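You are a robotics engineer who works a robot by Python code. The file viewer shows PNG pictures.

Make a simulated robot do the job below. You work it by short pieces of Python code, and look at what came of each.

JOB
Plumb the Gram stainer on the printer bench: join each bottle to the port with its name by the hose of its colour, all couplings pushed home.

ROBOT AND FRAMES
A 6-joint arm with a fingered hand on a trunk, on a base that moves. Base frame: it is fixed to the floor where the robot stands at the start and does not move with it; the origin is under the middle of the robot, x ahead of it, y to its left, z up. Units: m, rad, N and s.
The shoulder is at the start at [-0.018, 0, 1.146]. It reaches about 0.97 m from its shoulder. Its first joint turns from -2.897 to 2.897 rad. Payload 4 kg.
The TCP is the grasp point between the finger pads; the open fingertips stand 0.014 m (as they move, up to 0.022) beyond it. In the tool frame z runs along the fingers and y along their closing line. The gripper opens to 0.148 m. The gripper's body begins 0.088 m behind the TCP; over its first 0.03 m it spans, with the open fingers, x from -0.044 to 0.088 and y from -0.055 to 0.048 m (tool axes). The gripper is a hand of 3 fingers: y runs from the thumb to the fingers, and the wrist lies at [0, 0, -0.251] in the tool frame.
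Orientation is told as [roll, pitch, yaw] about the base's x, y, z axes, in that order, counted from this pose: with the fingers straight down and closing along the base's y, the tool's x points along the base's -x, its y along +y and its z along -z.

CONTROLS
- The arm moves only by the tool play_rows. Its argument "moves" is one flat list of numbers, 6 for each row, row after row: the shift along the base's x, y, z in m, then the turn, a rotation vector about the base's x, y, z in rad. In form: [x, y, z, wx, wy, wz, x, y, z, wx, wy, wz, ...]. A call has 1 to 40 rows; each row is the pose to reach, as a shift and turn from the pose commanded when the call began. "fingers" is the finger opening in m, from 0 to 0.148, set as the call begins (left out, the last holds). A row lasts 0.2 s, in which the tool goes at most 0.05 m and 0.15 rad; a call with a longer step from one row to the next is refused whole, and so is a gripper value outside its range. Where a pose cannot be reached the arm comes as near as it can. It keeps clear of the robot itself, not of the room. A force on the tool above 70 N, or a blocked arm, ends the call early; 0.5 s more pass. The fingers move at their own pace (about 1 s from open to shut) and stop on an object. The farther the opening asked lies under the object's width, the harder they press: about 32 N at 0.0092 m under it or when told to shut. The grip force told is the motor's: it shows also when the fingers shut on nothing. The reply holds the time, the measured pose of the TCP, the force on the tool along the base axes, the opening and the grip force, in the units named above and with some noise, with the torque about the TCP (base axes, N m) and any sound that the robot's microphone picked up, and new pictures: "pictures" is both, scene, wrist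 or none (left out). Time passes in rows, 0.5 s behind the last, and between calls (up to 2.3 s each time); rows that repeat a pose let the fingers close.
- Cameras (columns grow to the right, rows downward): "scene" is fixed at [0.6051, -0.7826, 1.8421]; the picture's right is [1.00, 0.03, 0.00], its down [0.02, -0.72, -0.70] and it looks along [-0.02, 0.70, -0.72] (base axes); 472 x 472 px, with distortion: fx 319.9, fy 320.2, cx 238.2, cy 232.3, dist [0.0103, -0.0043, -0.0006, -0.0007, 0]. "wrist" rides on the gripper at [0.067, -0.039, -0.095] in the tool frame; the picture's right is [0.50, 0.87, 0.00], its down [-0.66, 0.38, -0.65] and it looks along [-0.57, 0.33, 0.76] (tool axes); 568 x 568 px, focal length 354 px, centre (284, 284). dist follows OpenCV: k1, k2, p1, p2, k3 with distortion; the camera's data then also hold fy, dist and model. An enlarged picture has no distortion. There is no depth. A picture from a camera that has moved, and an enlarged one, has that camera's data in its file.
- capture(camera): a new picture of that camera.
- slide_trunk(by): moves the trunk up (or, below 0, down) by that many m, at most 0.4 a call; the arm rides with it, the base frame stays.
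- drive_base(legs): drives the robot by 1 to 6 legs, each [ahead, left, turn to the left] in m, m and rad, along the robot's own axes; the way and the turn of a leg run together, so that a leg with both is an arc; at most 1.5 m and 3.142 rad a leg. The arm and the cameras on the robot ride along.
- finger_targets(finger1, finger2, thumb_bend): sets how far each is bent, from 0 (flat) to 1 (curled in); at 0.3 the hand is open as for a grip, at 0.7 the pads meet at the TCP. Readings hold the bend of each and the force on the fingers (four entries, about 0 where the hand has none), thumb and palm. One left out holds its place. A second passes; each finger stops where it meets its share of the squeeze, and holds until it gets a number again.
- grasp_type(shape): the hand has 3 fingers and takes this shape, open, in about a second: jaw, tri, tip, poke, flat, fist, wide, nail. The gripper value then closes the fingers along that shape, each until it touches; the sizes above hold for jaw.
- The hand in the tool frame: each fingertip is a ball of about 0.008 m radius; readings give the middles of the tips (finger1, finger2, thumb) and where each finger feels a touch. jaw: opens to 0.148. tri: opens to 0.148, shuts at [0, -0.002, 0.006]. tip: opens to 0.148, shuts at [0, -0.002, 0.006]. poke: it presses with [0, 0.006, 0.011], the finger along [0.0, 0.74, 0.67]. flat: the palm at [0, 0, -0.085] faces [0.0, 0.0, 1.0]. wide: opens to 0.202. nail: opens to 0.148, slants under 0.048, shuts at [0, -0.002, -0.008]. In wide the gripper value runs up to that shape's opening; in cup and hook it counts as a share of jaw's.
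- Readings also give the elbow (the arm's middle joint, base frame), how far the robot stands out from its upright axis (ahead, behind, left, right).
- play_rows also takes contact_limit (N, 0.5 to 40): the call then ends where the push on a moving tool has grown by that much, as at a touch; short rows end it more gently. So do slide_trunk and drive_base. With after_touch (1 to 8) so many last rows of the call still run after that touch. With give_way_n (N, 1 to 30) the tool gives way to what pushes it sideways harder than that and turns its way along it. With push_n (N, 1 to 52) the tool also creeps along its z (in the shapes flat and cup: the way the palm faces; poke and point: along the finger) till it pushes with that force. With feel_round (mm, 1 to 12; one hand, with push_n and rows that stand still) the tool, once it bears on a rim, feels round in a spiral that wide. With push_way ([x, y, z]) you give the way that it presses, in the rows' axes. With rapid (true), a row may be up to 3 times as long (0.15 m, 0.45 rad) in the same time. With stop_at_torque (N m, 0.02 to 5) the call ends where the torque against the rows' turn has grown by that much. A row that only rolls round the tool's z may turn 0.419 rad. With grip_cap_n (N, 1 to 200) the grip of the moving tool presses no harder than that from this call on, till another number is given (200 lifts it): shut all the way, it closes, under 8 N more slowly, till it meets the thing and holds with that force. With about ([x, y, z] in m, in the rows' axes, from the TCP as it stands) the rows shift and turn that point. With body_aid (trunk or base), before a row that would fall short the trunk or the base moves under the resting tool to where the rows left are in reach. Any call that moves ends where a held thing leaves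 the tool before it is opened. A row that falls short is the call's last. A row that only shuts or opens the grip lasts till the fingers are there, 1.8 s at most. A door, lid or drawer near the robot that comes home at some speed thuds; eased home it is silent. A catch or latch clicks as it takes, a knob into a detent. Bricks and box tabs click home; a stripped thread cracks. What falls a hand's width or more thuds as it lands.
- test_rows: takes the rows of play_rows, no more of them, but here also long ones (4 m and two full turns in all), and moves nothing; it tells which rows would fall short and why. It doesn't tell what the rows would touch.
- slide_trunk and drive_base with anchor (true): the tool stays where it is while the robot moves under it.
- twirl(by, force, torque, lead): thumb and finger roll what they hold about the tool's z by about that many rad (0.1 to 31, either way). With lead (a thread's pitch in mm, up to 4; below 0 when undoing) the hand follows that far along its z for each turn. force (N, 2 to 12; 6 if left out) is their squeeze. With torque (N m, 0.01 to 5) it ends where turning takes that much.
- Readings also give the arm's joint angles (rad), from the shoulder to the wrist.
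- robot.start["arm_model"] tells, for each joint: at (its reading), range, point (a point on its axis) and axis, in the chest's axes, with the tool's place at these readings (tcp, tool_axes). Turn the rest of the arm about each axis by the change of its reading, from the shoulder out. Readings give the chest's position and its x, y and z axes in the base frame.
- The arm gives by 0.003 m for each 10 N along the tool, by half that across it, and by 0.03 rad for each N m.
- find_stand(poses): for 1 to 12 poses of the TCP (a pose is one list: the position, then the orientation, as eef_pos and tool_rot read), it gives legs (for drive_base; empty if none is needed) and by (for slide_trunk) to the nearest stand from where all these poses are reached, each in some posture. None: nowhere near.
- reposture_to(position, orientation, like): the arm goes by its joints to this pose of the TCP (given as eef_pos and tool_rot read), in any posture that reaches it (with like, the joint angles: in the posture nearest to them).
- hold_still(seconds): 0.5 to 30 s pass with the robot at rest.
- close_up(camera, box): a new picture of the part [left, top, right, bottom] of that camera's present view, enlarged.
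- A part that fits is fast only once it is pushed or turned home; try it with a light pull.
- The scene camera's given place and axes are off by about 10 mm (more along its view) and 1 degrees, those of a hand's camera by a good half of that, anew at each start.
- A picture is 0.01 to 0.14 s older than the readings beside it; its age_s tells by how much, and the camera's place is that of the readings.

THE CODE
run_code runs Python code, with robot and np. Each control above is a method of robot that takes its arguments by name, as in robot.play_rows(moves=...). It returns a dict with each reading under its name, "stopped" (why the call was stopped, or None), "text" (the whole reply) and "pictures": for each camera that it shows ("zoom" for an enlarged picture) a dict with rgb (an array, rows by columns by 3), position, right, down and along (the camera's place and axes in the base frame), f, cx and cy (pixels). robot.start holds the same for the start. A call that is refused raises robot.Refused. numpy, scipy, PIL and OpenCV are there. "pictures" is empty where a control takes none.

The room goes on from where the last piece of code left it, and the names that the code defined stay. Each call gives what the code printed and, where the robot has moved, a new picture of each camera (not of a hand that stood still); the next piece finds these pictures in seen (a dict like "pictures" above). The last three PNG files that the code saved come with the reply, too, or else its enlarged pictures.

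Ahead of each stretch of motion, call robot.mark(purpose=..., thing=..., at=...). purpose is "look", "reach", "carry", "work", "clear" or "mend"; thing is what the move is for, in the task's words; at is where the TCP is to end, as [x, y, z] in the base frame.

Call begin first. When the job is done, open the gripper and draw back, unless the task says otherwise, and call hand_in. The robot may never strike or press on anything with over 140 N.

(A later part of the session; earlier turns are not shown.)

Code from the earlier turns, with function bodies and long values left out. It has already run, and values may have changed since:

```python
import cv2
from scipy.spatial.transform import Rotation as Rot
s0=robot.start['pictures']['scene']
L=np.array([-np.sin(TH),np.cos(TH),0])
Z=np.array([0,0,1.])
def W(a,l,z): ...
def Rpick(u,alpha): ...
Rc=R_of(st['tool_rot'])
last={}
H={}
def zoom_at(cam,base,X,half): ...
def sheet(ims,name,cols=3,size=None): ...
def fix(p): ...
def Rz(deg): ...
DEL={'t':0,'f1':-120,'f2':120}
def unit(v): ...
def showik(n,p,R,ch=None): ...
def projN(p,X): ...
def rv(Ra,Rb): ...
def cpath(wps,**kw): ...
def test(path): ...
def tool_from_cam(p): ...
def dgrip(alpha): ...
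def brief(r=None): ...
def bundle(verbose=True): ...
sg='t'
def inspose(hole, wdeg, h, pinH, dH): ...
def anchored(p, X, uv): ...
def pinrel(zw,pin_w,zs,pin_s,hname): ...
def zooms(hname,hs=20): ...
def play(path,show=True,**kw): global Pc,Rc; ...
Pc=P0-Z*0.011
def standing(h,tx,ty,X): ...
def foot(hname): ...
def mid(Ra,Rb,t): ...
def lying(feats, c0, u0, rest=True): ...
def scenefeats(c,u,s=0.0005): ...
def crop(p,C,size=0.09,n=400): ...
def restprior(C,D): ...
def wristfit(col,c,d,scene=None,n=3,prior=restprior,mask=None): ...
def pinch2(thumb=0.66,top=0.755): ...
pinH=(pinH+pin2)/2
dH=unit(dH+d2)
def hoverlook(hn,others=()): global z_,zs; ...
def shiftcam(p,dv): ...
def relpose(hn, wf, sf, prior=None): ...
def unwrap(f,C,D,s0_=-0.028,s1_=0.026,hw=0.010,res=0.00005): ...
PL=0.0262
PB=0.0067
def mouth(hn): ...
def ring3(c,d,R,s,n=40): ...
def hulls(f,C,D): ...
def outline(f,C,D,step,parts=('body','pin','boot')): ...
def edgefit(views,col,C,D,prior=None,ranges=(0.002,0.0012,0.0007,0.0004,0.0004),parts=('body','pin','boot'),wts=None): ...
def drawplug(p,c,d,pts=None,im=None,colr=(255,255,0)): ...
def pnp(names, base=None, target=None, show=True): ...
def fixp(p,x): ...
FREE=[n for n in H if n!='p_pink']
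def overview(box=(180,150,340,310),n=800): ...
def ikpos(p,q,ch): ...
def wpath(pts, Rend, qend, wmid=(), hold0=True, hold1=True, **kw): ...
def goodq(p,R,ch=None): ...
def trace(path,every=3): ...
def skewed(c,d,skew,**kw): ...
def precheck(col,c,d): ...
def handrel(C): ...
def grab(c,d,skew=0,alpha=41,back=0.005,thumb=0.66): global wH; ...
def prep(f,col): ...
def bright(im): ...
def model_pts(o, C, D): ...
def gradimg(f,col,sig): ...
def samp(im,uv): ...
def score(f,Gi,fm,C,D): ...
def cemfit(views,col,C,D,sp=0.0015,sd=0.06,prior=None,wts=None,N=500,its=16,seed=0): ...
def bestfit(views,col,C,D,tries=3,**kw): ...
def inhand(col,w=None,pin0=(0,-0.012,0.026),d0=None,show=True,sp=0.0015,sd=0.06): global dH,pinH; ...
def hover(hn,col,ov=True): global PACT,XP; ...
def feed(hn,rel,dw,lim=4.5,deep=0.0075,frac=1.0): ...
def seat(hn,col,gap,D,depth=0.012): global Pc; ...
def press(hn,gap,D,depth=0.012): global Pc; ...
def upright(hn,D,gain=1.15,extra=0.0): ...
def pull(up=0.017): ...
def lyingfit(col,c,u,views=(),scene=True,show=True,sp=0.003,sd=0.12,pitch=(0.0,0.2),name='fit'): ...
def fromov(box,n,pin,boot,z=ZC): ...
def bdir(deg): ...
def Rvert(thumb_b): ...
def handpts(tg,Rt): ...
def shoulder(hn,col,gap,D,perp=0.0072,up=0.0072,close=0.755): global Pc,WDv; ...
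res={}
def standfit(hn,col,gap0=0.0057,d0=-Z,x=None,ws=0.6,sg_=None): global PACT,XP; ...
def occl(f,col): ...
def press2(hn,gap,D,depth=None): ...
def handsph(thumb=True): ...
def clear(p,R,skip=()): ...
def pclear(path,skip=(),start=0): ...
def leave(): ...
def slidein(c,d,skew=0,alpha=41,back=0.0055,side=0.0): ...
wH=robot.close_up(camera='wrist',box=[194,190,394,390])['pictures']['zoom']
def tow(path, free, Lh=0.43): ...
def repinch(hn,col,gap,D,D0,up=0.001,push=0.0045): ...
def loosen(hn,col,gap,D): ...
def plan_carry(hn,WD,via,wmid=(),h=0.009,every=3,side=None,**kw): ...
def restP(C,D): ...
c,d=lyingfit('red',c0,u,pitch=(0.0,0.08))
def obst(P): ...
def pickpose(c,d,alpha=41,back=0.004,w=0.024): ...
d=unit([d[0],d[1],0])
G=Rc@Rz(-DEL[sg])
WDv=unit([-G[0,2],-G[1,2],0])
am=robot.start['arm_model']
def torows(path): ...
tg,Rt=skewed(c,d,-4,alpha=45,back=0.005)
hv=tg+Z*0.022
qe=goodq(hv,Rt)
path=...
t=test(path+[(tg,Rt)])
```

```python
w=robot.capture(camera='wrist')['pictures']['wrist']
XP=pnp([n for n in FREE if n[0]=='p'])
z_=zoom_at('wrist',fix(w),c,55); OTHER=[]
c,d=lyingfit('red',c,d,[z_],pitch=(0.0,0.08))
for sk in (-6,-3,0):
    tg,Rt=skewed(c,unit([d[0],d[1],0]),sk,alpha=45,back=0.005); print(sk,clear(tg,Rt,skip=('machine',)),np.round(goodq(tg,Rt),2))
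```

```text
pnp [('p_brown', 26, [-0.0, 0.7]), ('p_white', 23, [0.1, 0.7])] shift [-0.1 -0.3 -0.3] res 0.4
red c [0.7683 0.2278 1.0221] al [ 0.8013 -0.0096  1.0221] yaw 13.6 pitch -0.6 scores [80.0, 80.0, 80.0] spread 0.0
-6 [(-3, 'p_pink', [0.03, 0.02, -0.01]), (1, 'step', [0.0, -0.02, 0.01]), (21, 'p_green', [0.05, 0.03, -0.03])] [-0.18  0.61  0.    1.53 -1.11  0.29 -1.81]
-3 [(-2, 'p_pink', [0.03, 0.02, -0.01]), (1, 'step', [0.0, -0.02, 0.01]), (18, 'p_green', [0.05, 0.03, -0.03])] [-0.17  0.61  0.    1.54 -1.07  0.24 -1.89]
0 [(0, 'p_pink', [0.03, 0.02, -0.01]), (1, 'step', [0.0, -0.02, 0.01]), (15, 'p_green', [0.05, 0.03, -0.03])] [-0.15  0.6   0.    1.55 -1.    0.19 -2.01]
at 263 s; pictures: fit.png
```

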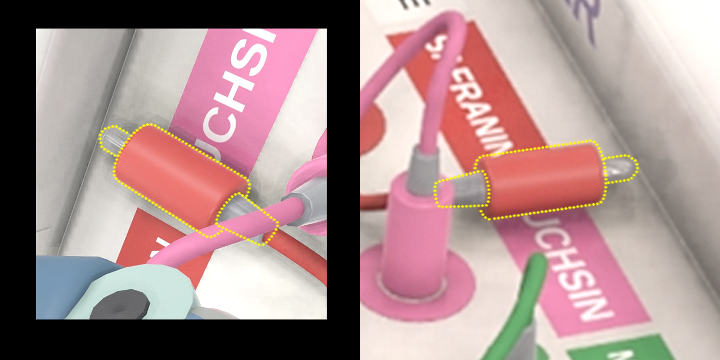

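```python
d=unit([d[0],d[1],0])
tg,Rt=skewed(c,d,3,alpha=46,back=0.0045); tg=tg-np.cross(Z,d)*0.001; hv=tg+Z*0.02; print(clear(tg,Rt,skip=('machine',)),np.round(goodq(hv,Rt),2),np.round(goodq(tg,Rt),2))
path=wpath([hv+Z*0.045,hv],Rt,goodq(hv,Rt),hold0=False,vmax=0.025); t=test(path+[(tg,Rt)])
if 'every row' in t:
    r=play(path); print(last['joint angles'])
    c2,d2=precheck('red',c,d)
```

```text
[(1, 'step', [0.0, -0.02, 0.01]), (2, 'p_pink', [0.03, 0.02, -0.01]), (11, 'p_green', [0.06, 0.03, -0.04])] [-0.13  0.57  0.    1.53 -0.58  0.2  -2.48] [-0.13  0.6   0.    1.55 -0.72  0.16 -2.34]
7 rows: every row is in reach
t 265.1 stop None pos [0.7619 0.2251 1.0566] al [ 0.7944 -0.0103  1.0566] rpy [-0.769, 0.003, 1.858] F [0.9, -0.3, 0.2] w 0.0248 gf 0.0
[-0.134, 0.569, 0.0, 1.538, -0.6, 0.195, -2.461]
red c [0.7687 0.2262 1.0222] al [ 0.8012 -0.0112  1.0222] yaw 14.2 pitch -0.1 scores [64.6, 64.5, 64.5] spread 0.0
at 265 s; pictures: scene, wrist, fit.png
```

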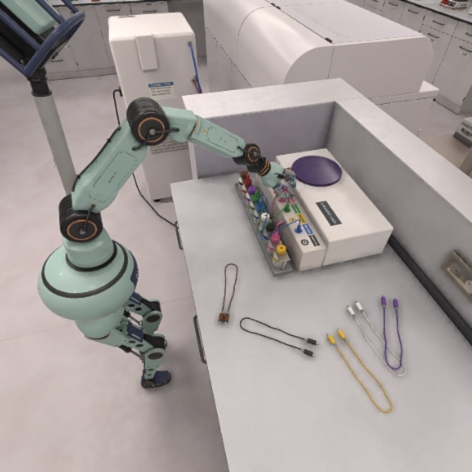

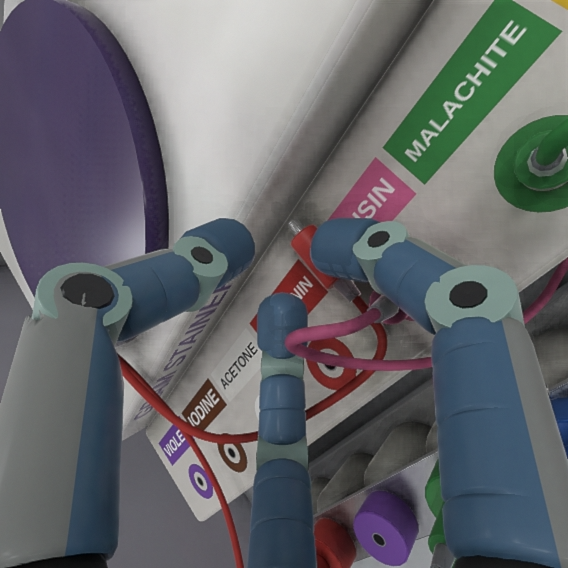

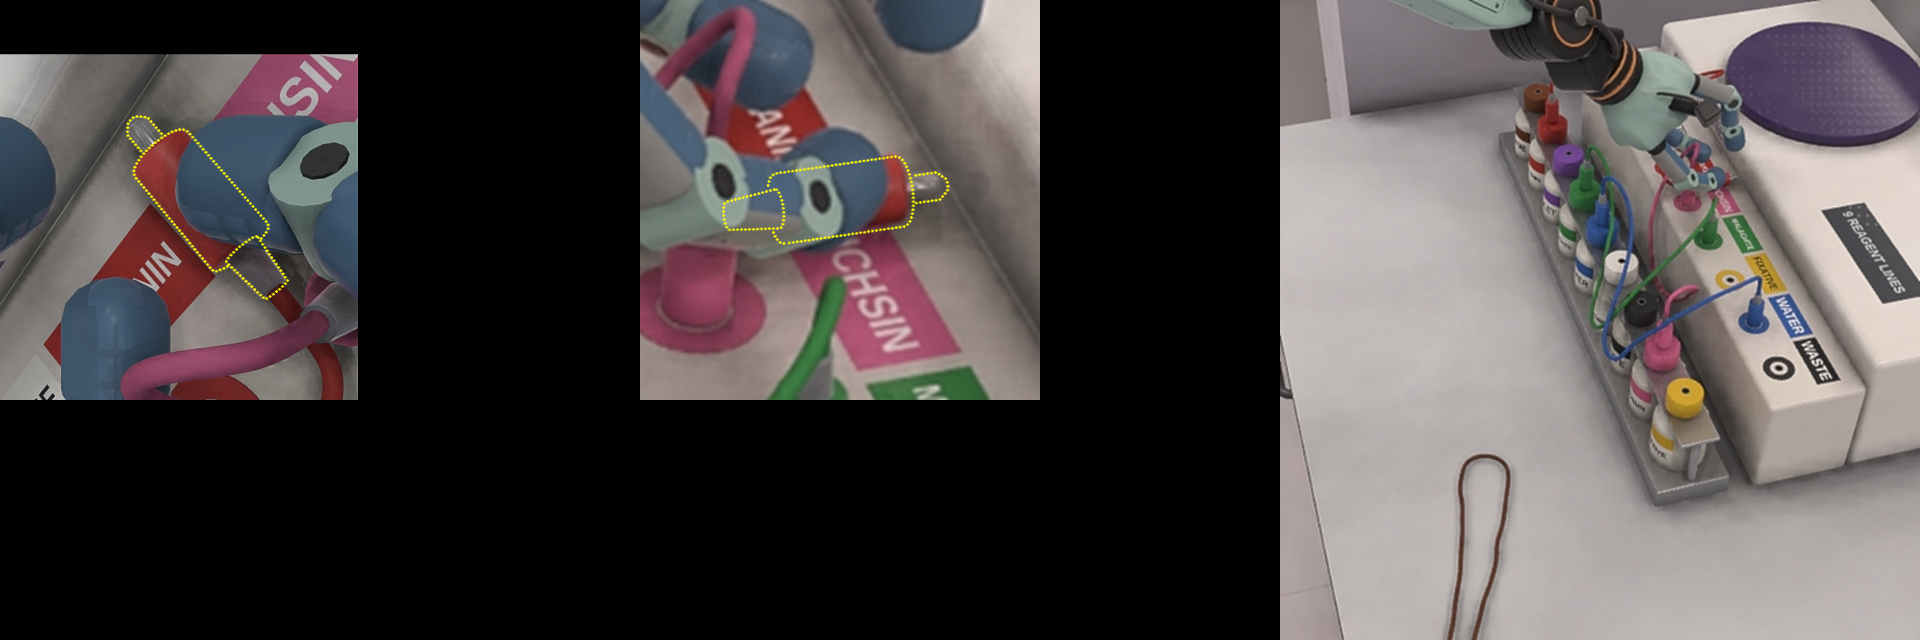

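```python
def godown(c,d,skew=0,alpha=41,back=0.0055,deep=0.0018,left=0.0,lim=5):
    tg,Rt=skewed(handrel(c),d,skew,alpha=alpha,back=back); tg=tg+np.cross(Z,unit([d[0],d[1],0]))*left
    tg[2]+=Pc[2]-0.0008-0.5*(last['eef_pos'][2]+tool_from_cam(robot.capture(camera='wrist')['pictures']['wrist'])[0][2]+0.0005)-deep
    print('down by',np.round((tg-Pc)*1000,1))
    r=play(cpath([(tg+Z*0.015,Rt),(tg,Rt)],vmax=0.006),contact_limit=lim); print(' ff',r['finger forces'],'left',np.round((tg-Pc)*1000,1))
    return not(r['stopped'] and Pc[2]-tg[2]>0.004)
def depth():
    n=np.array([0,dH[2],-dH[1]]); n/=np.linalg.norm(n); T=np.array(last['fingertips'][:2])
    print('tips above the axis (mm)',np.round(-(T-pinH)@n*1000,1),'from the rear',np.round(((T-pinH)@dH+PL+PB)*1000,1))
def take(col,thumb=0.67,alpha=43):
    global wH
    w_=robot.close_up(camera='wrist',box=[194,190,394,390])['pictures']['zoom']
    ok=pinch2(thumb); wH=robot.close_up(camera='wrist',box=[194,190,394,390])['pictures']['zoom']
    if not ok: sheet([w_['rgb'],wH['rgb']],'fit',2,400); return False
    im=inhand(col,w=wH,d0=dgrip(alpha),show=False); depth(); sheet([w_['rgb'],wH['rgb'],im],'fit',3,400); return True
c,d=c2,unit([d2[0],d2[1],0])
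ok=godown(c,d,3,46,back=0.005,left=-0.0005); brief()
c3,d3=precheck('red',c,d)
```

```text
cmd-cam [0.2 0.4 0.5] cmd-eef [ 1.1  0.5 -0.5]
down by [  1.   -0.5 -22.9]
t 266.7 stop None pos [0.7639 0.224  1.0341] al [ 0.796  -0.0119  1.0341] rpy [-0.768, 0.001, 1.866] F [0.2, -0.2, 1.5] w 0.0252 gf 0.2
 ff [0.6, 0.8, 0.0, 0.0, 0.0, 0.0] left [0. 0. 0.]
 bend [0.64, 0.64, 0.63] ff [0.6, 0.8, 0.0, 0.0, 0.0, 0.0] tq [0.03, 0.0, -0.01] 
 tips(grip) [[0.0175, 0.0094, 0.0054], [-0.0172, 0.0091, 0.0059], [-0.0001, -0.02, 0.0059]]
 touch(grip) [[0.0143, 0.0128, 0.0153], [-0.0138, 0.0128, 0.0149], None]
red c [0.767  0.2256 1.0228] al [ 0.7994 -0.0113  1.0228] yaw 14.9 pitch 1.9 scores [81.8, 81.8, 81.8] spread 0.0
at 267 s; pictures: scene, wrist, fit.png
```

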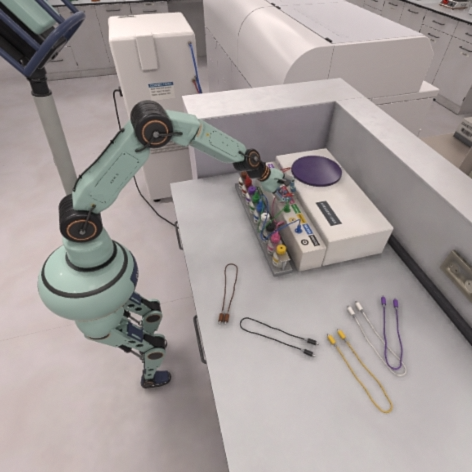

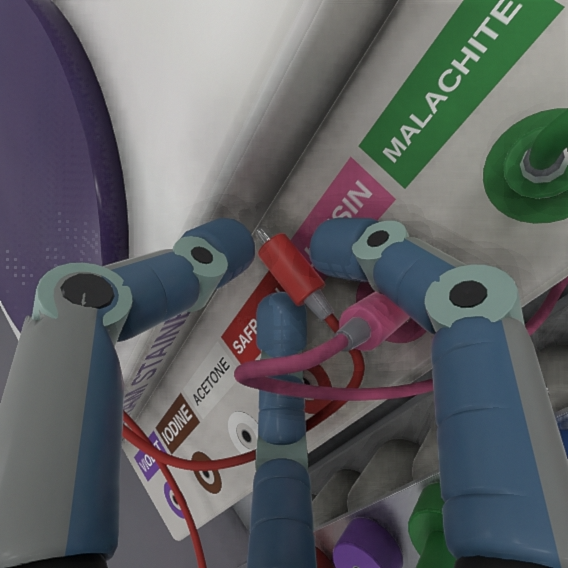

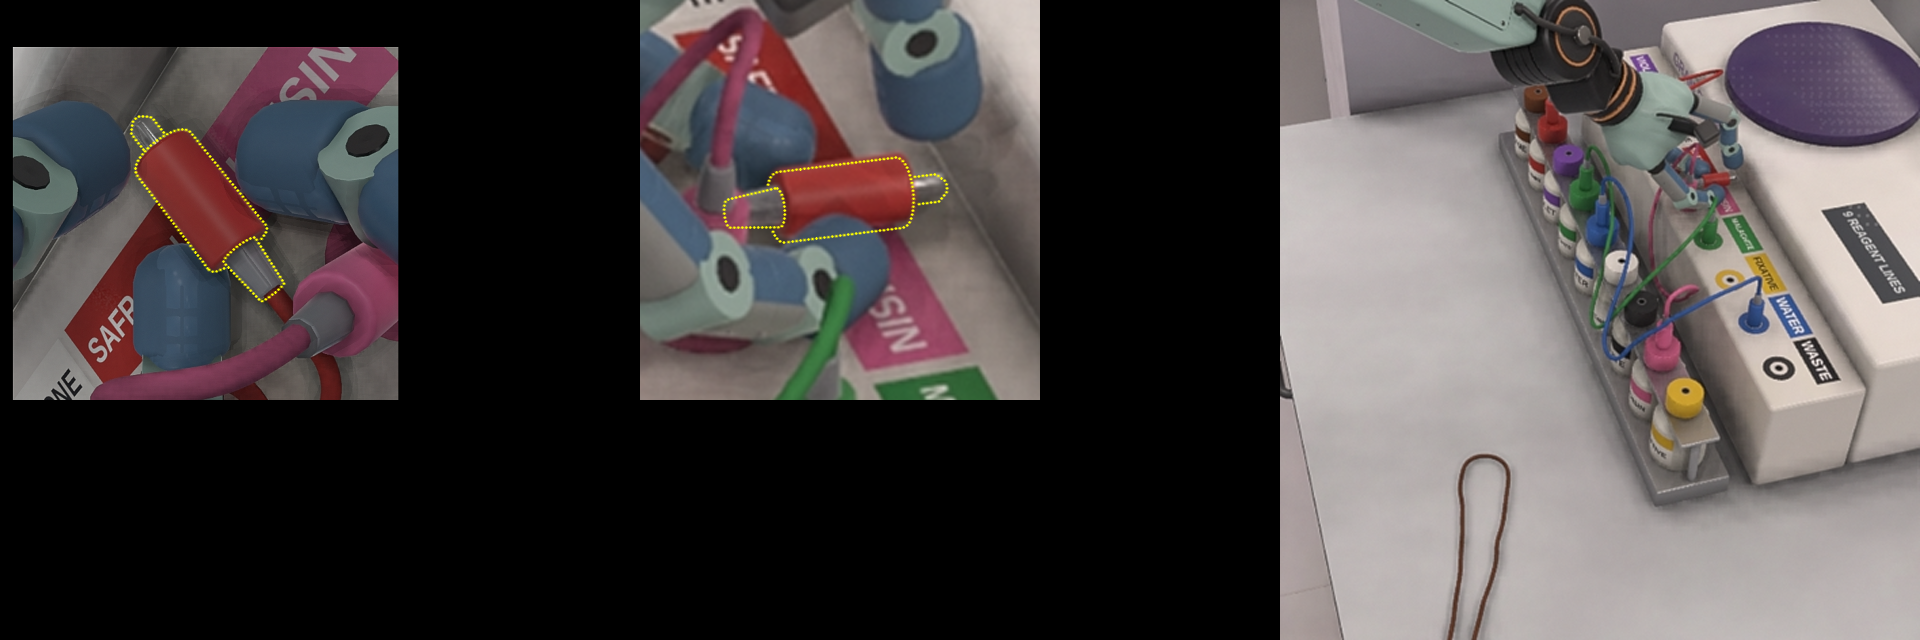

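```python
r=play([(Pc-Z*0.0014,Rc)],show=False); print(r['force'],r['finger forces'])
ok=take('red',0.67,46); print(ok)
```

```text
[-0.9, -1.4, 3.3] [1.7, 1.4, 0.0, 0.0, 0.0, 0.0]
step 1 [2.7, 2.6] [0.0142, -0.0142]
t 269.3 stop None pos [0.7636 0.2243 1.0331] al [ 0.7958 -0.0115  1.0331] rpy [-0.77, 0.002, 1.867] F [-0.9, -0.7, 0.1] w 0.0069 gf 5.8
 bend [0.67, 0.67, 0.67] ff [5.7, 5.7, 0.0, 0.0, 0.0, 0.0] tq [-0.06, -0.04, -0.01] 
 tips(grip) [[0.0123, 0.004, 0.0053], [-0.0131, 0.0047, 0.0055], [-0.0001, -0.0129, 0.006]]
 touch(grip) [[0.0075, 0.0042, 0.0074], [-0.0072, 0.006, 0.007], None]
  ['mean force: [-0.25, -0.08, 1.63]']
in hand: pin [ 0.001  -0.0142  0.0256] d [ 0.0286 -0.7394  0.6727] alpha 47.7 scores [42.5, 42.5, 42.5] spread 0.0
tips above the axis (mm) [2.8 2.2] from the rear [6.1 5. ]
True
at 269 s; pictures: scene, wrist, fit.png
```

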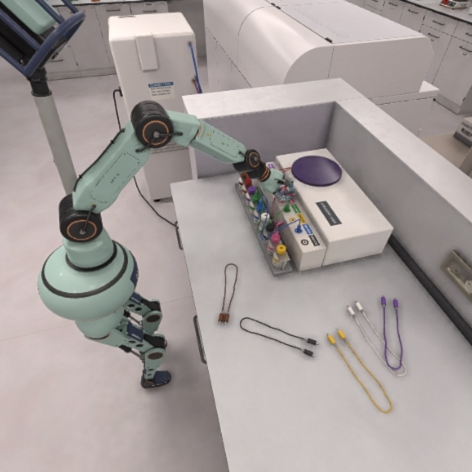

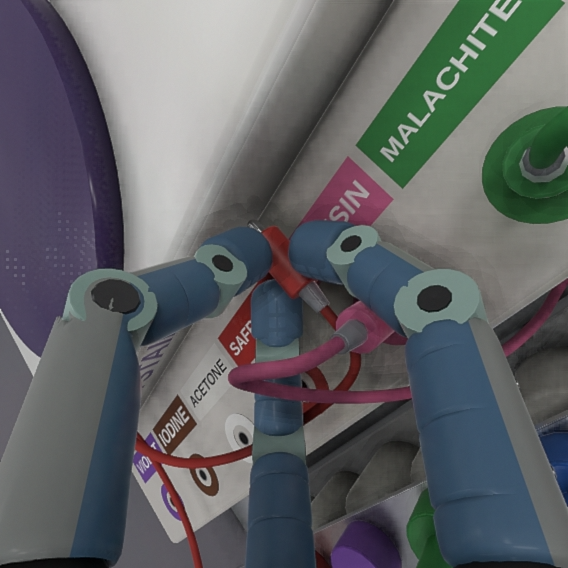

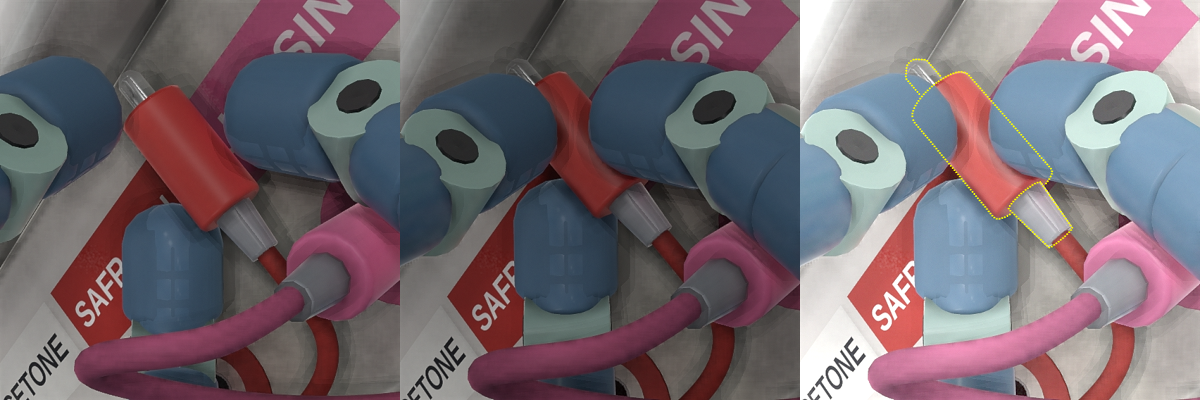

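```python
tg,Rt=inspose(H['p_red'],-32,0.008,pinH,dH); qe=goodq(tg,Rt)
P0=Pc.copy()
path=[(P0+Z*0.005,Rc),(P0+Z*0.02,Rc),(P0+Z*0.045,Rc)]
Psave,Rsave=Pc.copy(),Rc.copy(); Pc=path[-1][0]
path+=wpath([Pc+Z*0.05+L*0.005,W(0.785,0.02,1.18),W(0.765,0.05,1.18),tg+Z*0.07+L*0.006,tg+Z*0.03,tg],Rt,qe); Pc=Psave
trace(path,4); t=test(path); pclear(path,start=2,skip=())
if 'every row' in t:
    robot.mark(purpose='carry',thing='red hose plug to the SAFRANIN port',at=[float(x) for x in tg])
    k=max(i for i,(p,R) in enumerate(path) if p[2]>tg[2]+0.05)+1
    r=play(path[:k]); rest=path[k:]; print(r['finger forces'])
    sheet([overview((215,130,315,230),900)],'a',1)
```

```text
0 [ 0.796 -0.011  1.037] wr [ 0.62 -0.01  1.22] [-0.13  0.6   1.54 -0.66  0.16 -2.41] 
4 [ 0.794 -0.001  1.131] wr [ 0.61 -0.    1.3 ] [-0.15  0.46  1.52 -0.46  0.25 -2.49] 
8 [0.784 0.021 1.174] wr [0.59 0.02 1.34] [-0.2   0.4   1.51 -0.57  0.33 -1.84] 
12 [0.774 0.036 1.18 ] wr [0.59 0.05 1.35] [-0.25  0.39  1.5  -0.68  0.41 -1.18] 
16 [0.767 0.045 1.174] wr [0.59 0.07 1.35] [-0.3   0.4   1.5  -0.79  0.49 -0.53] 
20 [0.763 0.046 1.16 ] wr [0.59 0.09 1.33] [-0.33  0.43  1.49 -0.89  0.57  0.11] 
24 [0.759 0.043 1.135] wr [0.59 0.11 1.31] [-0.36  0.48  1.49 -1.    0.65  0.76] 
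28 [0.757 0.038 1.103] wr [0.59 0.13 1.27] [-0.38  0.55  1.48 -1.11  0.73  1.41] 
31 [0.757 0.035 1.054] wr [0.6  0.14 1.22] [-0.39  0.64  1.46 -1.16  0.77  1.74] 
32 rows: every row is in reach
least room [((9, 'machine', [0.0, -0.03, -0.0]), 31), ((12, 'p_pink', [0.03, 0.02, -0.0]), 2), ((22, 'machine', [0.0, -0.03, -0.0]), 30)]
t 275.4 stop None pos [0.7116 0.2602 1.112 ] al [0.7567 0.0381 1.112 ] rpy [0.805, -0.236, -1.516] F [0.7, -0.3, -0.3] w 0.0066 gf 5.5
[5.5, 5.3, 0.0, 0.0, 0.0, 0.1]
at 275 s; pictures: scene, wrist, a.png
```

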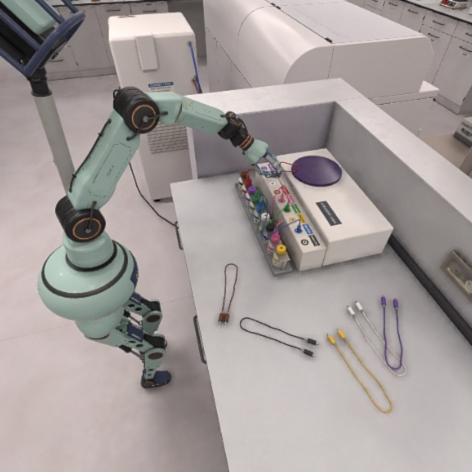

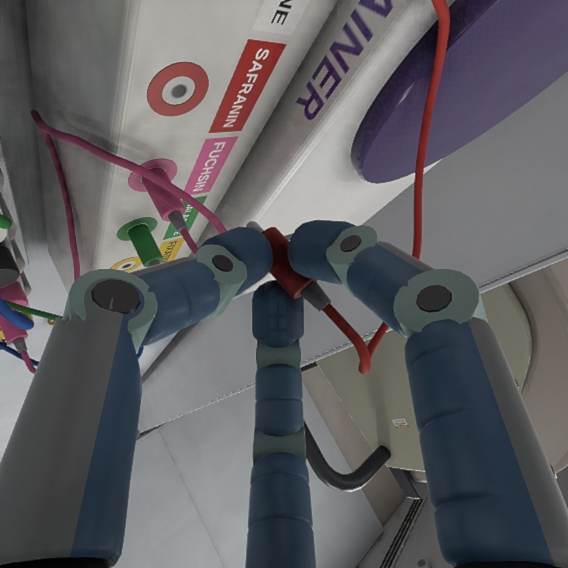

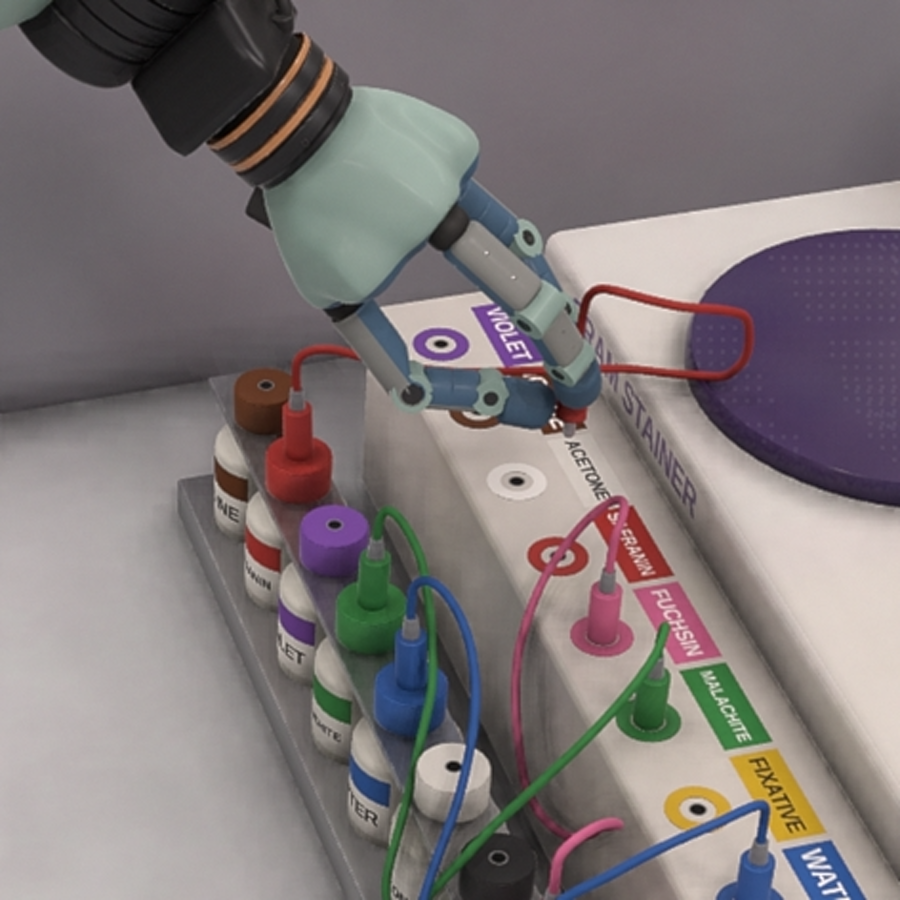

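```python
inhand('red',pin0=pinH,d0=dH,show=False,sp=0.001); depth()
tg,Rt=inspose(H['p_red'],-32,0.006,pinH,dH)
r=play(cpath([(tg+Z*0.025,Rt),(tg,Rt)],vmax=0.02))
OTHER=['green','blue']
rel,dw=hover('p_red','red')
```

```text
in hand: pin [-0.0002 -0.0141  0.026 ] d [-0.0004 -0.7592  0.6509] alpha 49.4 scores [51.0, 51.0, 51.0] spread 0.0
tips above the axis (mm) [4.  2.2] from the rear [5.7 5.3]
t 276.7 stop None pos [0.7124 0.2579 1.0518] al [0.7568 0.0357 1.0518] rpy [0.866, 0.002, -1.83] F [0.0, 0.7, 0.2] w 0.0066 gf 5.4
in hand: pin [-0.0004 -0.0138  0.0265] d [ 0.0021 -0.7531  0.6579] alpha 48.9 scores [50.3, 50.3, 50.3] spread 0.0
pnp [('p_white', 21, [-1.1, 0.1]), ('p_red', 18, [-1.1, 0.5]), ('p_yellow', 17, [-1.1, 1.1])] shift [0.5 0.1 0.4] res 0.7
pin-hole mm [ 0.9 -1.6  8.4] lean [-0.8 -0. ] actual-cmd [ 0.3 -1.3 -0.2]
at 277 s; pictures: scene, wrist, fit.png
```

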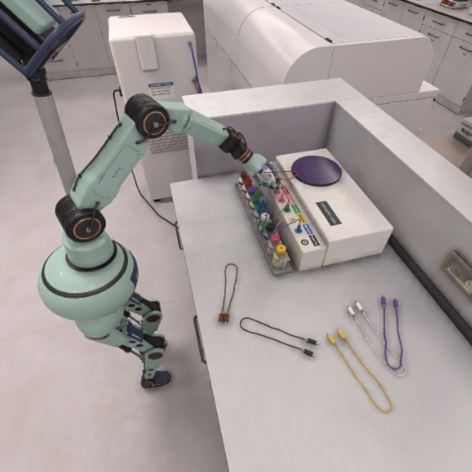

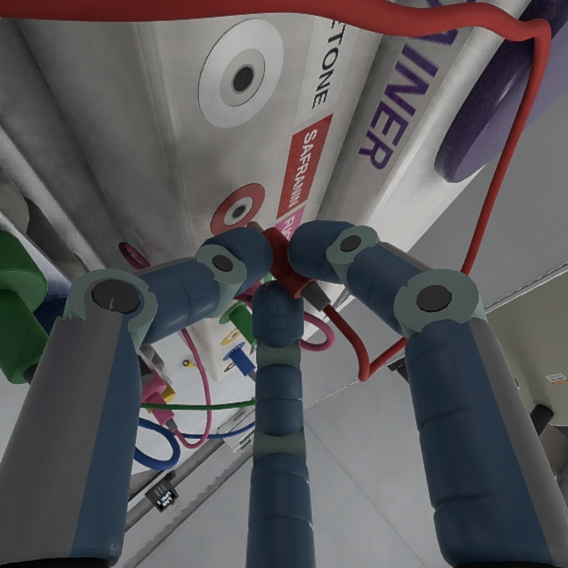

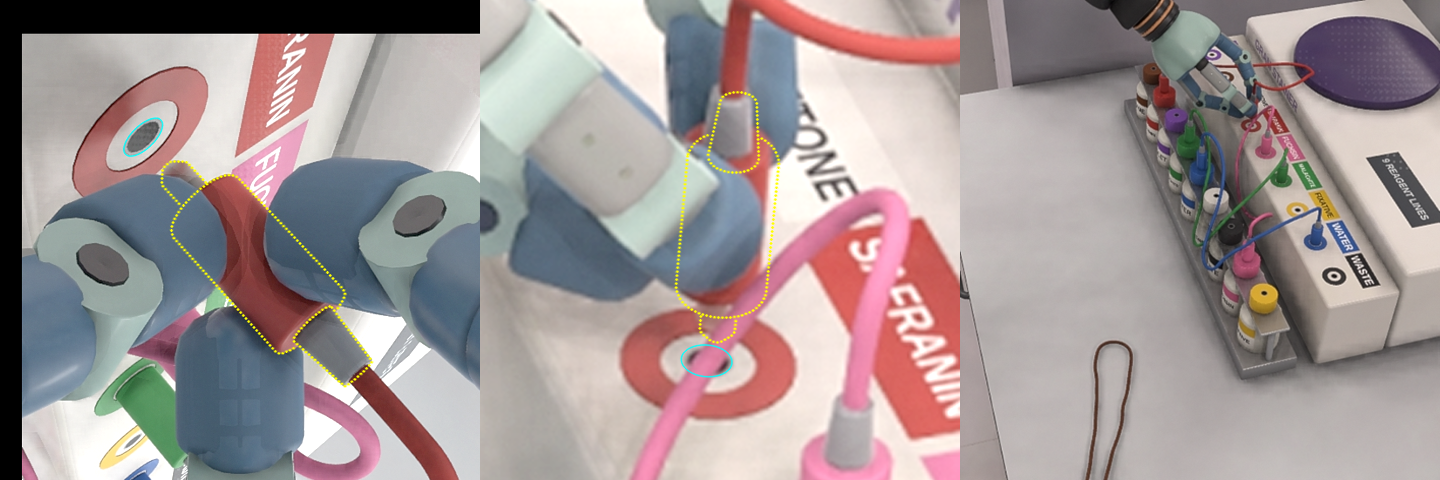

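```python
def hover(hn,col,ov=True,ws=1.0):
    global PACT,XP
    X=H[hn]; wz=robot.close_up(camera='wrist',box=[190,170,390,370])['pictures']['zoom']
    inhand(col,w=wz,pin0=pinH,d0=dH,show=False,sp=0.001)
    x=pnp(FREE,target=hn); XP=x; sz=zoom_at('scene',fix(s0),X+Z*0.025,20)
    fw,fs_=fixp(wz,x),fix(sz); Pt,Rt_=tool_from_cam(wz); PACT=Pt+x[:3]; G=Rot.from_rotvec(x[3:]).as_matrix()@Rt_@Rz(-DEL[sg])
    pin=PACT+G@pinH; D0=G@dH; C0=pin-D0*(PL/2+PB)
    print('wrist only: pin-hole mm',np.round((pin-X)*1000,1),'lean',np.round(np.degrees(-D0[:2]),1),'actual-cmd',np.round((PACT-Pc)*1000,1))
    C,D,sc,spread=bestfit([fw,fs_],col,C0,D0,wts=[1,ws],sp=0.001,sd=0.03,prior=lambda C,D:0.5*(np.linalg.norm(C-C0,axis=1)/0.0012)**2+0.5*(np.linalg.norm(D-D0,axis=1)/0.04)**2,tries=2)
    pin=C+D*(PL/2+PB); print('both views: pin-hole mm',np.round((pin-X)*1000,1),'lean',np.round(np.degrees(-D[:2]),1),sc)
    ims=[]
    for f in (fw,fs_):
        q=crop(f,X+Z*0.024,0.075,480); q['rgb']=bright(q['rgb']); im=drawplug(q,C,D)
        cv2.polylines(im,[np.round((projN(q,ring3(X,Z,0.004,0))-0.5)*16).astype(np.int32)],True,(0,255,255),1,cv2.LINE_AA,4); ims.append(im)
    sheet(ims+([overview(n=480)] if ov else []),'fit',3 if ov else 2); return pin-X,D
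rel,dw=hover('p_red','red')
```

```text
in hand: pin [-0.0003 -0.0138  0.0265] d [ 0.0019 -0.7526  0.6585] alpha 48.8 scores [50.4, 50.4, 50.4] spread 0.0
pnp [('p_white', 21, [-1.1, 0.1]), ('p_red', 18, [-1.1, 0.5]), ('p_yellow', 17, [-1.1, 1.1])] shift [0.5 0.1 0.4] res 0.7
wrist only: pin-hole mm [ 0.9 -1.6  8.4] lean [-0.8  0. ] actual-cmd [ 0.3 -1.3 -0.2]
both views: pin-hole mm [ 0.  -0.7  8.9] lean [-1.4  1. ] [76.3, 76.3]
at 277 s; pictures: fit.png
```

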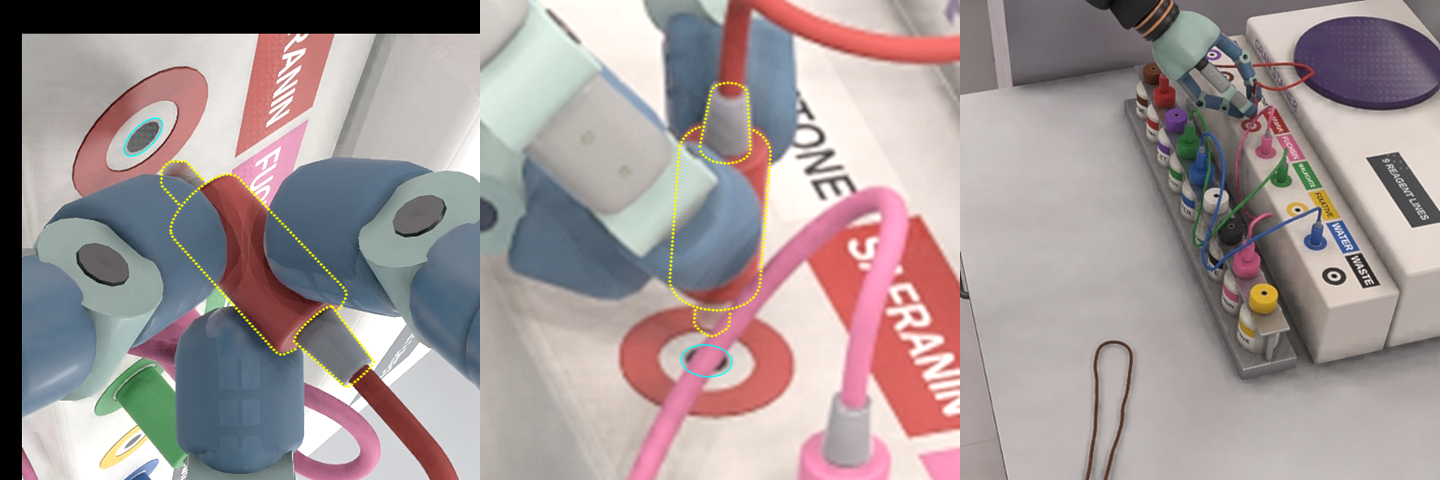

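```python
robot.mark(purpose='work',thing='red hose plug into the SAFRANIN port',at=[float(x) for x in Pc-rel-Z*0.002])
base=feed('p_red',np.array([0.0002,-0.0009,0.0088]),dw,frac=0.0,lim=4.5,deep=0.0115); print(last['stopped'])
gap,D=standfit('p_red','red'); brief()
```

```text
fed: ball centre 1.7 mm below the mouth F [-0.5, -0.2, 1.5] ff [5.5, 5.3, 0.0, 0.1, 0.0, 0.0] stop True None
stopped in row 9: the force on the tool changed by as much as was asked; the commanded pose now lies on the row's line, as far along as the tool got
pnp [('b_black', 9, [-0.0, 1.9]), ('p_yellow', 16, [-1.1, 2.4])] shift [-0.2  0.   0.4] res 0.5
gap 5.2 mm lean deg (x,y) [-1.4  0.7] axis off [-0.4 -0.2 -0. ] scores [59.5, 59.2] actual-cmd [-0.1 -1.5 -1.1]
 bend [0.67, 0.67, 0.67] ff [5.5, 5.3, 0.0, 0.1, 0.0, 0.0] tq [-0.03, -0.02, 0.03] 
 tips(grip) [[0.013, 0.0048, 0.0068], [-0.0131, 0.0061, 0.0056], [-0.0001, -0.0129, 0.006]]
 touch(grip) [[0.0064, 0.0053, 0.0076], [-0.0064, 0.0071, 0.0074], None]
  ["stopped in row 9: the force on the tool changed by as much as was asked; the commanded pose now lies on the row's line, as far along as the tool got"]
at 279 s; pictures: scene, wrist, fit.png
```

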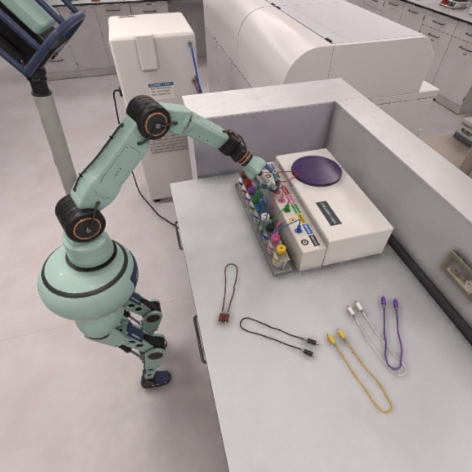

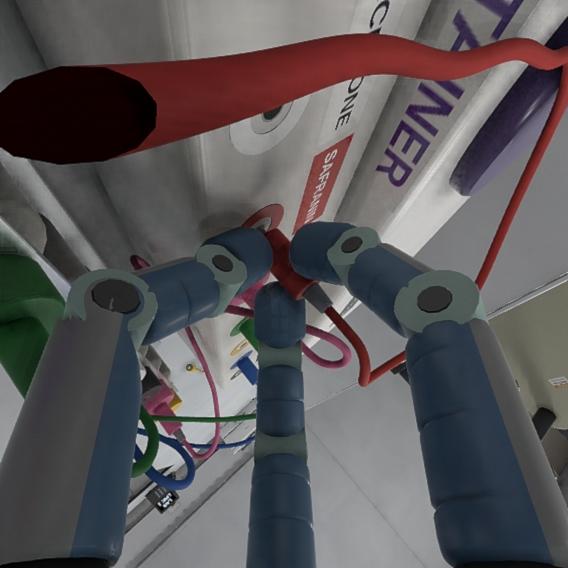

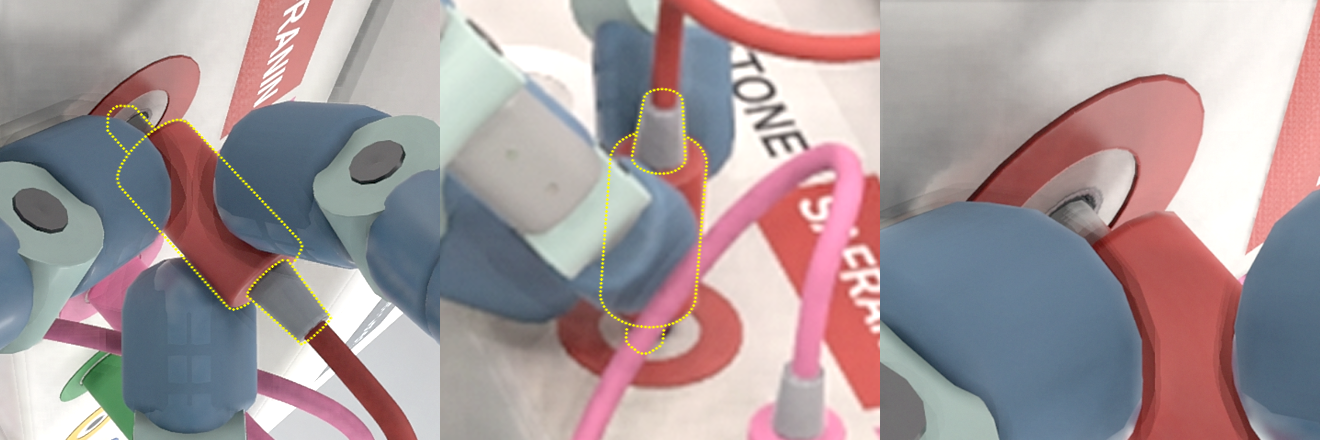

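```python
good,gap,D=loosen('p_red','red',gap,D)
if good: gap,D=shoulder('p_red','red',gap,D)
```

```text
loose: F [-0.2, -0.1, -0.9] ff [0.1, 0.0]
pnp [('b_black', 9, [-0.0, 1.9]), ('p_yellow', 16, [-1.1, 2.4])] shift [-0.2  0.   0.4] res 0.5
gap 5.0 mm lean deg (x,y) [-1.9  1.3] axis off [ 0.5 -0.8  0. ] scores [68.1, 67.9] actual-cmd [ 0.1 -1.6 -1.3]
on the shoulder: F [0.9, -0.9, 2.3] ff [7.6, 7.5] [[0.0093, 0.0028, 0.0041], [-0.0089, 0.0027, 0.0036]]
pnp [('p_white', 16, [-1.0, -0.0]), ('b_black', 12, [-0.2, 0.8]), ('p_yellow', 17, [-0.9, 0.9])] shift [0.3 0.3 0.4] res 0.8
gap 5.1 mm lean deg (x,y) [-6.6  2.2] axis off [-0.6 -0.2 -0.1] scores [42.2, 42.2] actual-cmd [-0.2 -0.5 -1.3]
at 282 s; pictures: scene, wrist, fit.png
```

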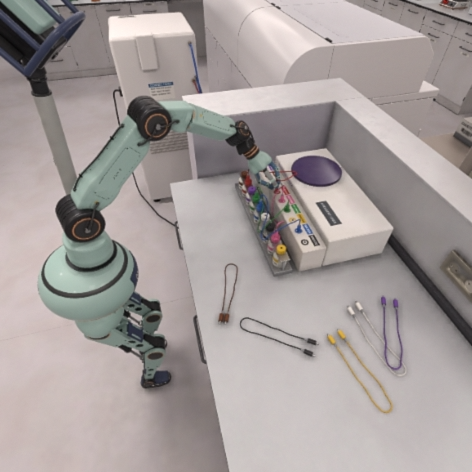

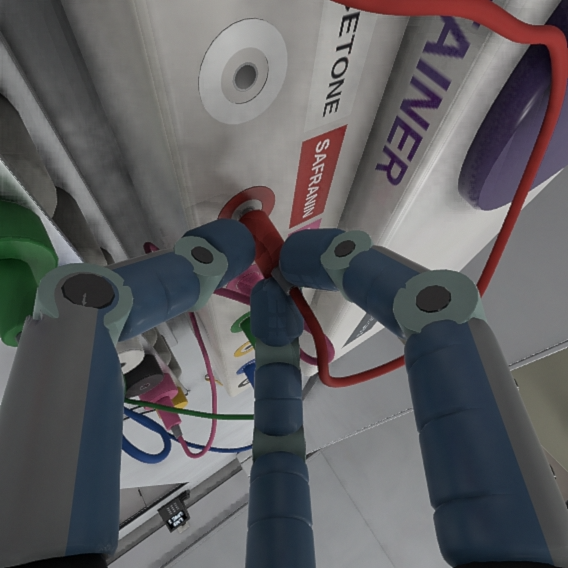

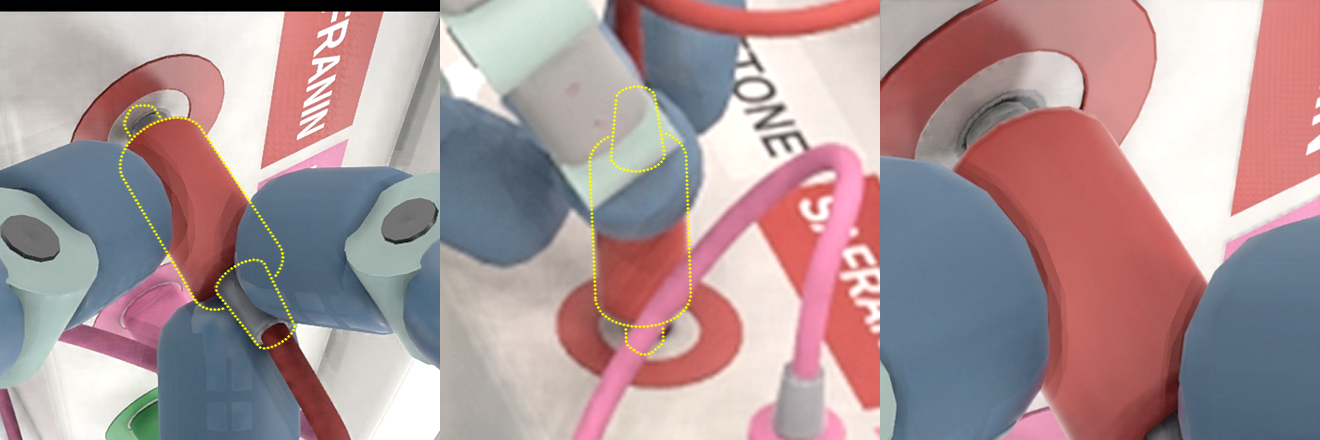

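```python
robot.mark(purpose='work',thing='red hose plug: press home in the SAFRANIN port',at=[float(x) for x in Pc-Z*0.016])
ok=press2('p_red',gap,D,depth=0.0165); print(ok)
if ok and last['force'][2]>12:
    robot.mark(purpose='work',thing='red hose plug: light pull',at=[float(x) for x in Pc+Z*0.016]); pull(0.016)
    zc,za=mouth('p_red'); sheet([bright(zc['rgb']),bright(za['rgb'])],'home',2,380)
box2=(200,255,280,335); sheet([overview(box2,960)],'b',1)
```

```text
OFF [-0.0023  0.001   0.0067]
pressed: F [1.1, -0.3, 16.6] ff [12.9, 12.0] heard snap None
True
pull: F [2.0, -0.1, 0.4] ff [3.5, 3.5] None
at 285 s; pictures: scene, wrist, home.png, b.png
```

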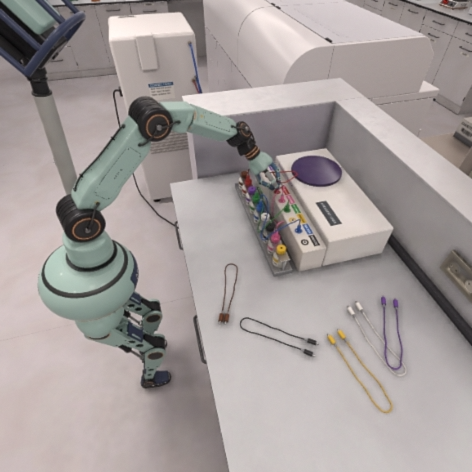

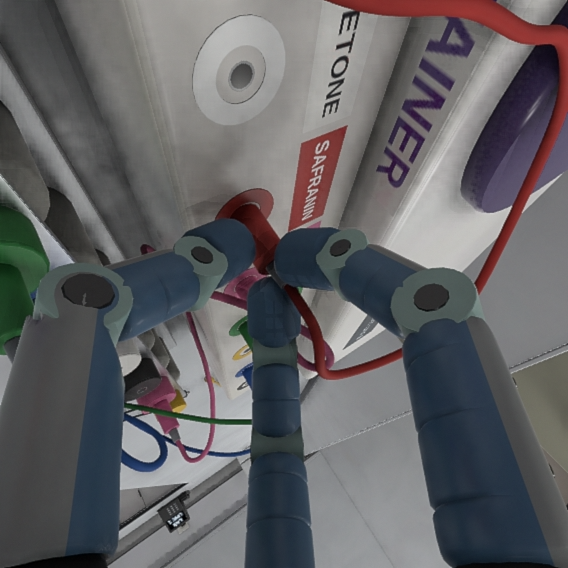

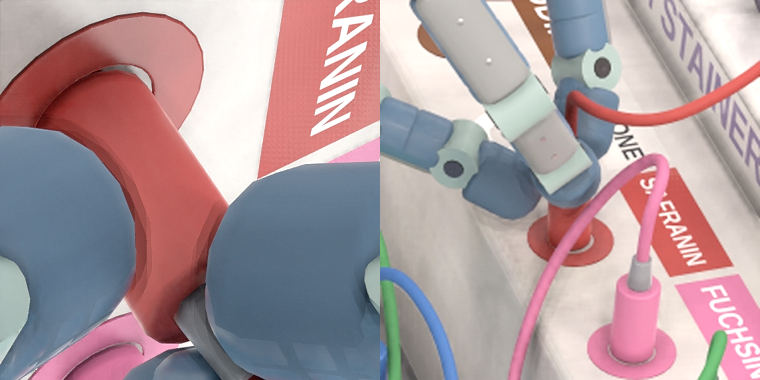

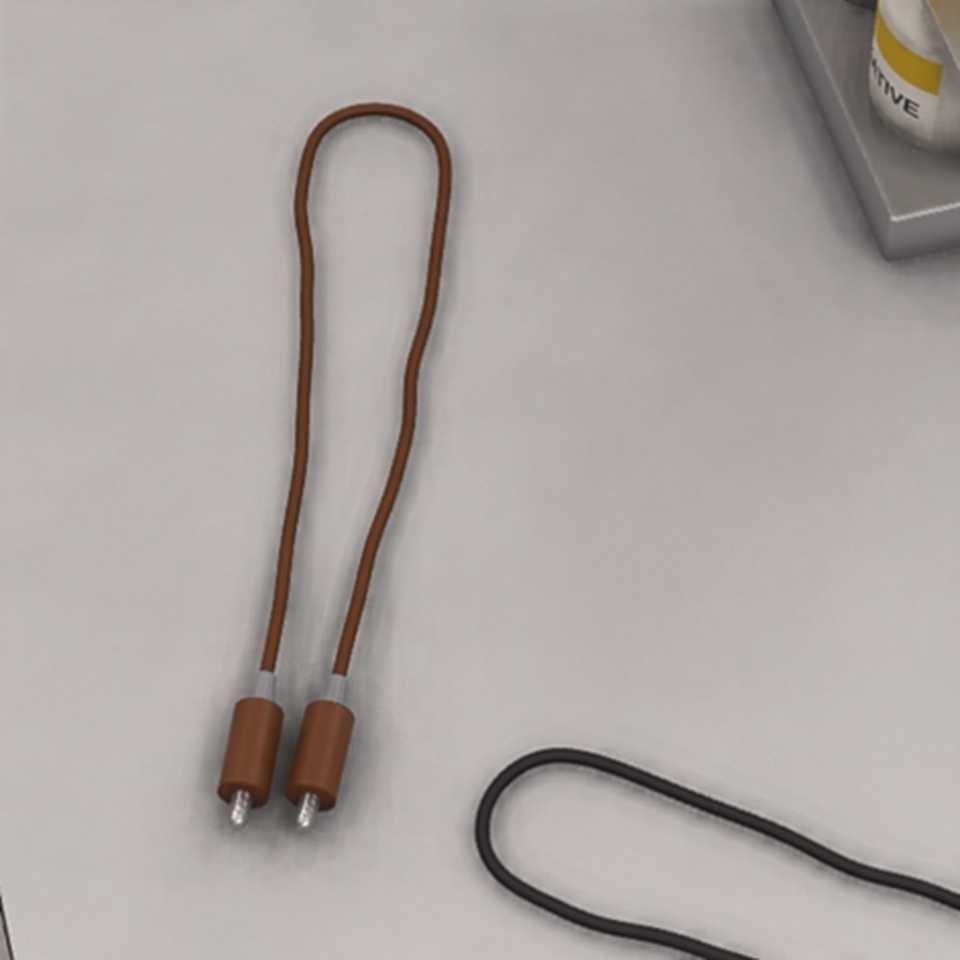

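```python
OTHER=[]
for n,pin,boot in [('br1',(238,827),(268,672)),('br2',(304,829),(341,676))]:
    c0,u=fromov(box2,960,pin,boot); res[n]=lyingfit('brown',c0,u,show=False,pitch=(0,0.02))
(c1,d1),(c2_,d2_)=res['br1'],res['br2']; u=unit(np.r_[(d1+d2_)[:2],0]); gv=0.5*(c1+c2_)-u*0.003; print('apart',np.linalg.norm(c1-c2_))
Rv=Rpick(u,90); wop=0.06
pv=np.r_[gv[:2],0.9235]-Rv@np.array([0,-(wop/2+0.008),0]); showik('',pv,Rv)
hv=pv+Z*0.02; qe=goodq(hv,Rv)
path=wpath(leave()+[W(0.62,0.0,1.17),W(0.46,-0.30,1.10),hv+Z*0.05,hv],Rv,qe,hold0=False); trace(path,3); test(path); pclear(path,start=2)
```

```text
brown c [ 0.5269 -0.2566  0.9064] al [ 0.4274 -0.4009  0.9064] yaw -95.5 pitch -0.8 scores [47.1, 47.1, 47.1] spread 0.0
brown c [ 0.5454 -0.2567  0.9064] al [ 0.4451 -0.4065  0.9064] yaw -98.0 pitch -1.0 scores [46.9, 46.9, 46.9] spread 0.0
apart 0.018522169999570473
 [([0.64, 0.53, 1.88, 0.11, 0.65, -1.88], True), ([0.64, 0.53, 1.88, -3.03, -0.65, 1.26], False)]
0 [0.758 0.035 1.056] wr [0.62 0.12 1.25] [-0.35  0.63  1.38 -0.87  0.75  1.4 ] 
3 [0.744 0.044 1.075] wr [0.62 0.11 1.28] [-0.34  0.57  1.4  -0.72  0.74  0.88] 
6 [0.733 0.051 1.096] wr [0.61 0.1  1.31] [-0.33  0.51  1.42 -0.56  0.73  0.36] 
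9 [0.715 0.05  1.121] wr [0.59 0.07 1.34] [-0.3   0.43  1.46 -0.4   0.72 -0.18] 
12 [0.661 0.022 1.151] wr [0.55 0.03 1.37] [-0.24  0.25  1.63 -0.23  0.71 -0.74] 
15 [ 0.588 -0.067  1.151] wr [ 0.49 -0.06  1.38] [-0.06  0.07  1.86 -0.11  0.7  -1.15] 
18 [ 0.532 -0.166  1.131] wr [ 0.45 -0.14  1.37] [ 0.16  0.    2.   -0.05  0.7  -1.36] 
21 [ 0.482 -0.265  1.098] wr [ 0.43 -0.23  1.34] [ 0.41  0.04  2.04  0.01  0.7  -1.56] 
24 [ 0.455 -0.345  1.025] wr [ 0.43 -0.32  1.27] [ 0.6   0.26  1.97  0.08  0.69 -1.79] 
27 [ 0.453 -0.366  0.944] wr [ 0.45 -0.37  1.19] [ 0.64  0.49  1.88  0.1   0.69 -1.87] 
28 rows: every row is in reach
least room [((12, 'p_red', [-0.02, 0.01, 0.01]), 2), ((19, 'p_red', [-0.02, 0.01, 0.01]), 3), ((26, 'p_red', [-0.02, 0.01, 0.01]), 4)]
at 285 s; pictures: scene, wrist, 975_zoom.png, 976_zoom.png
```

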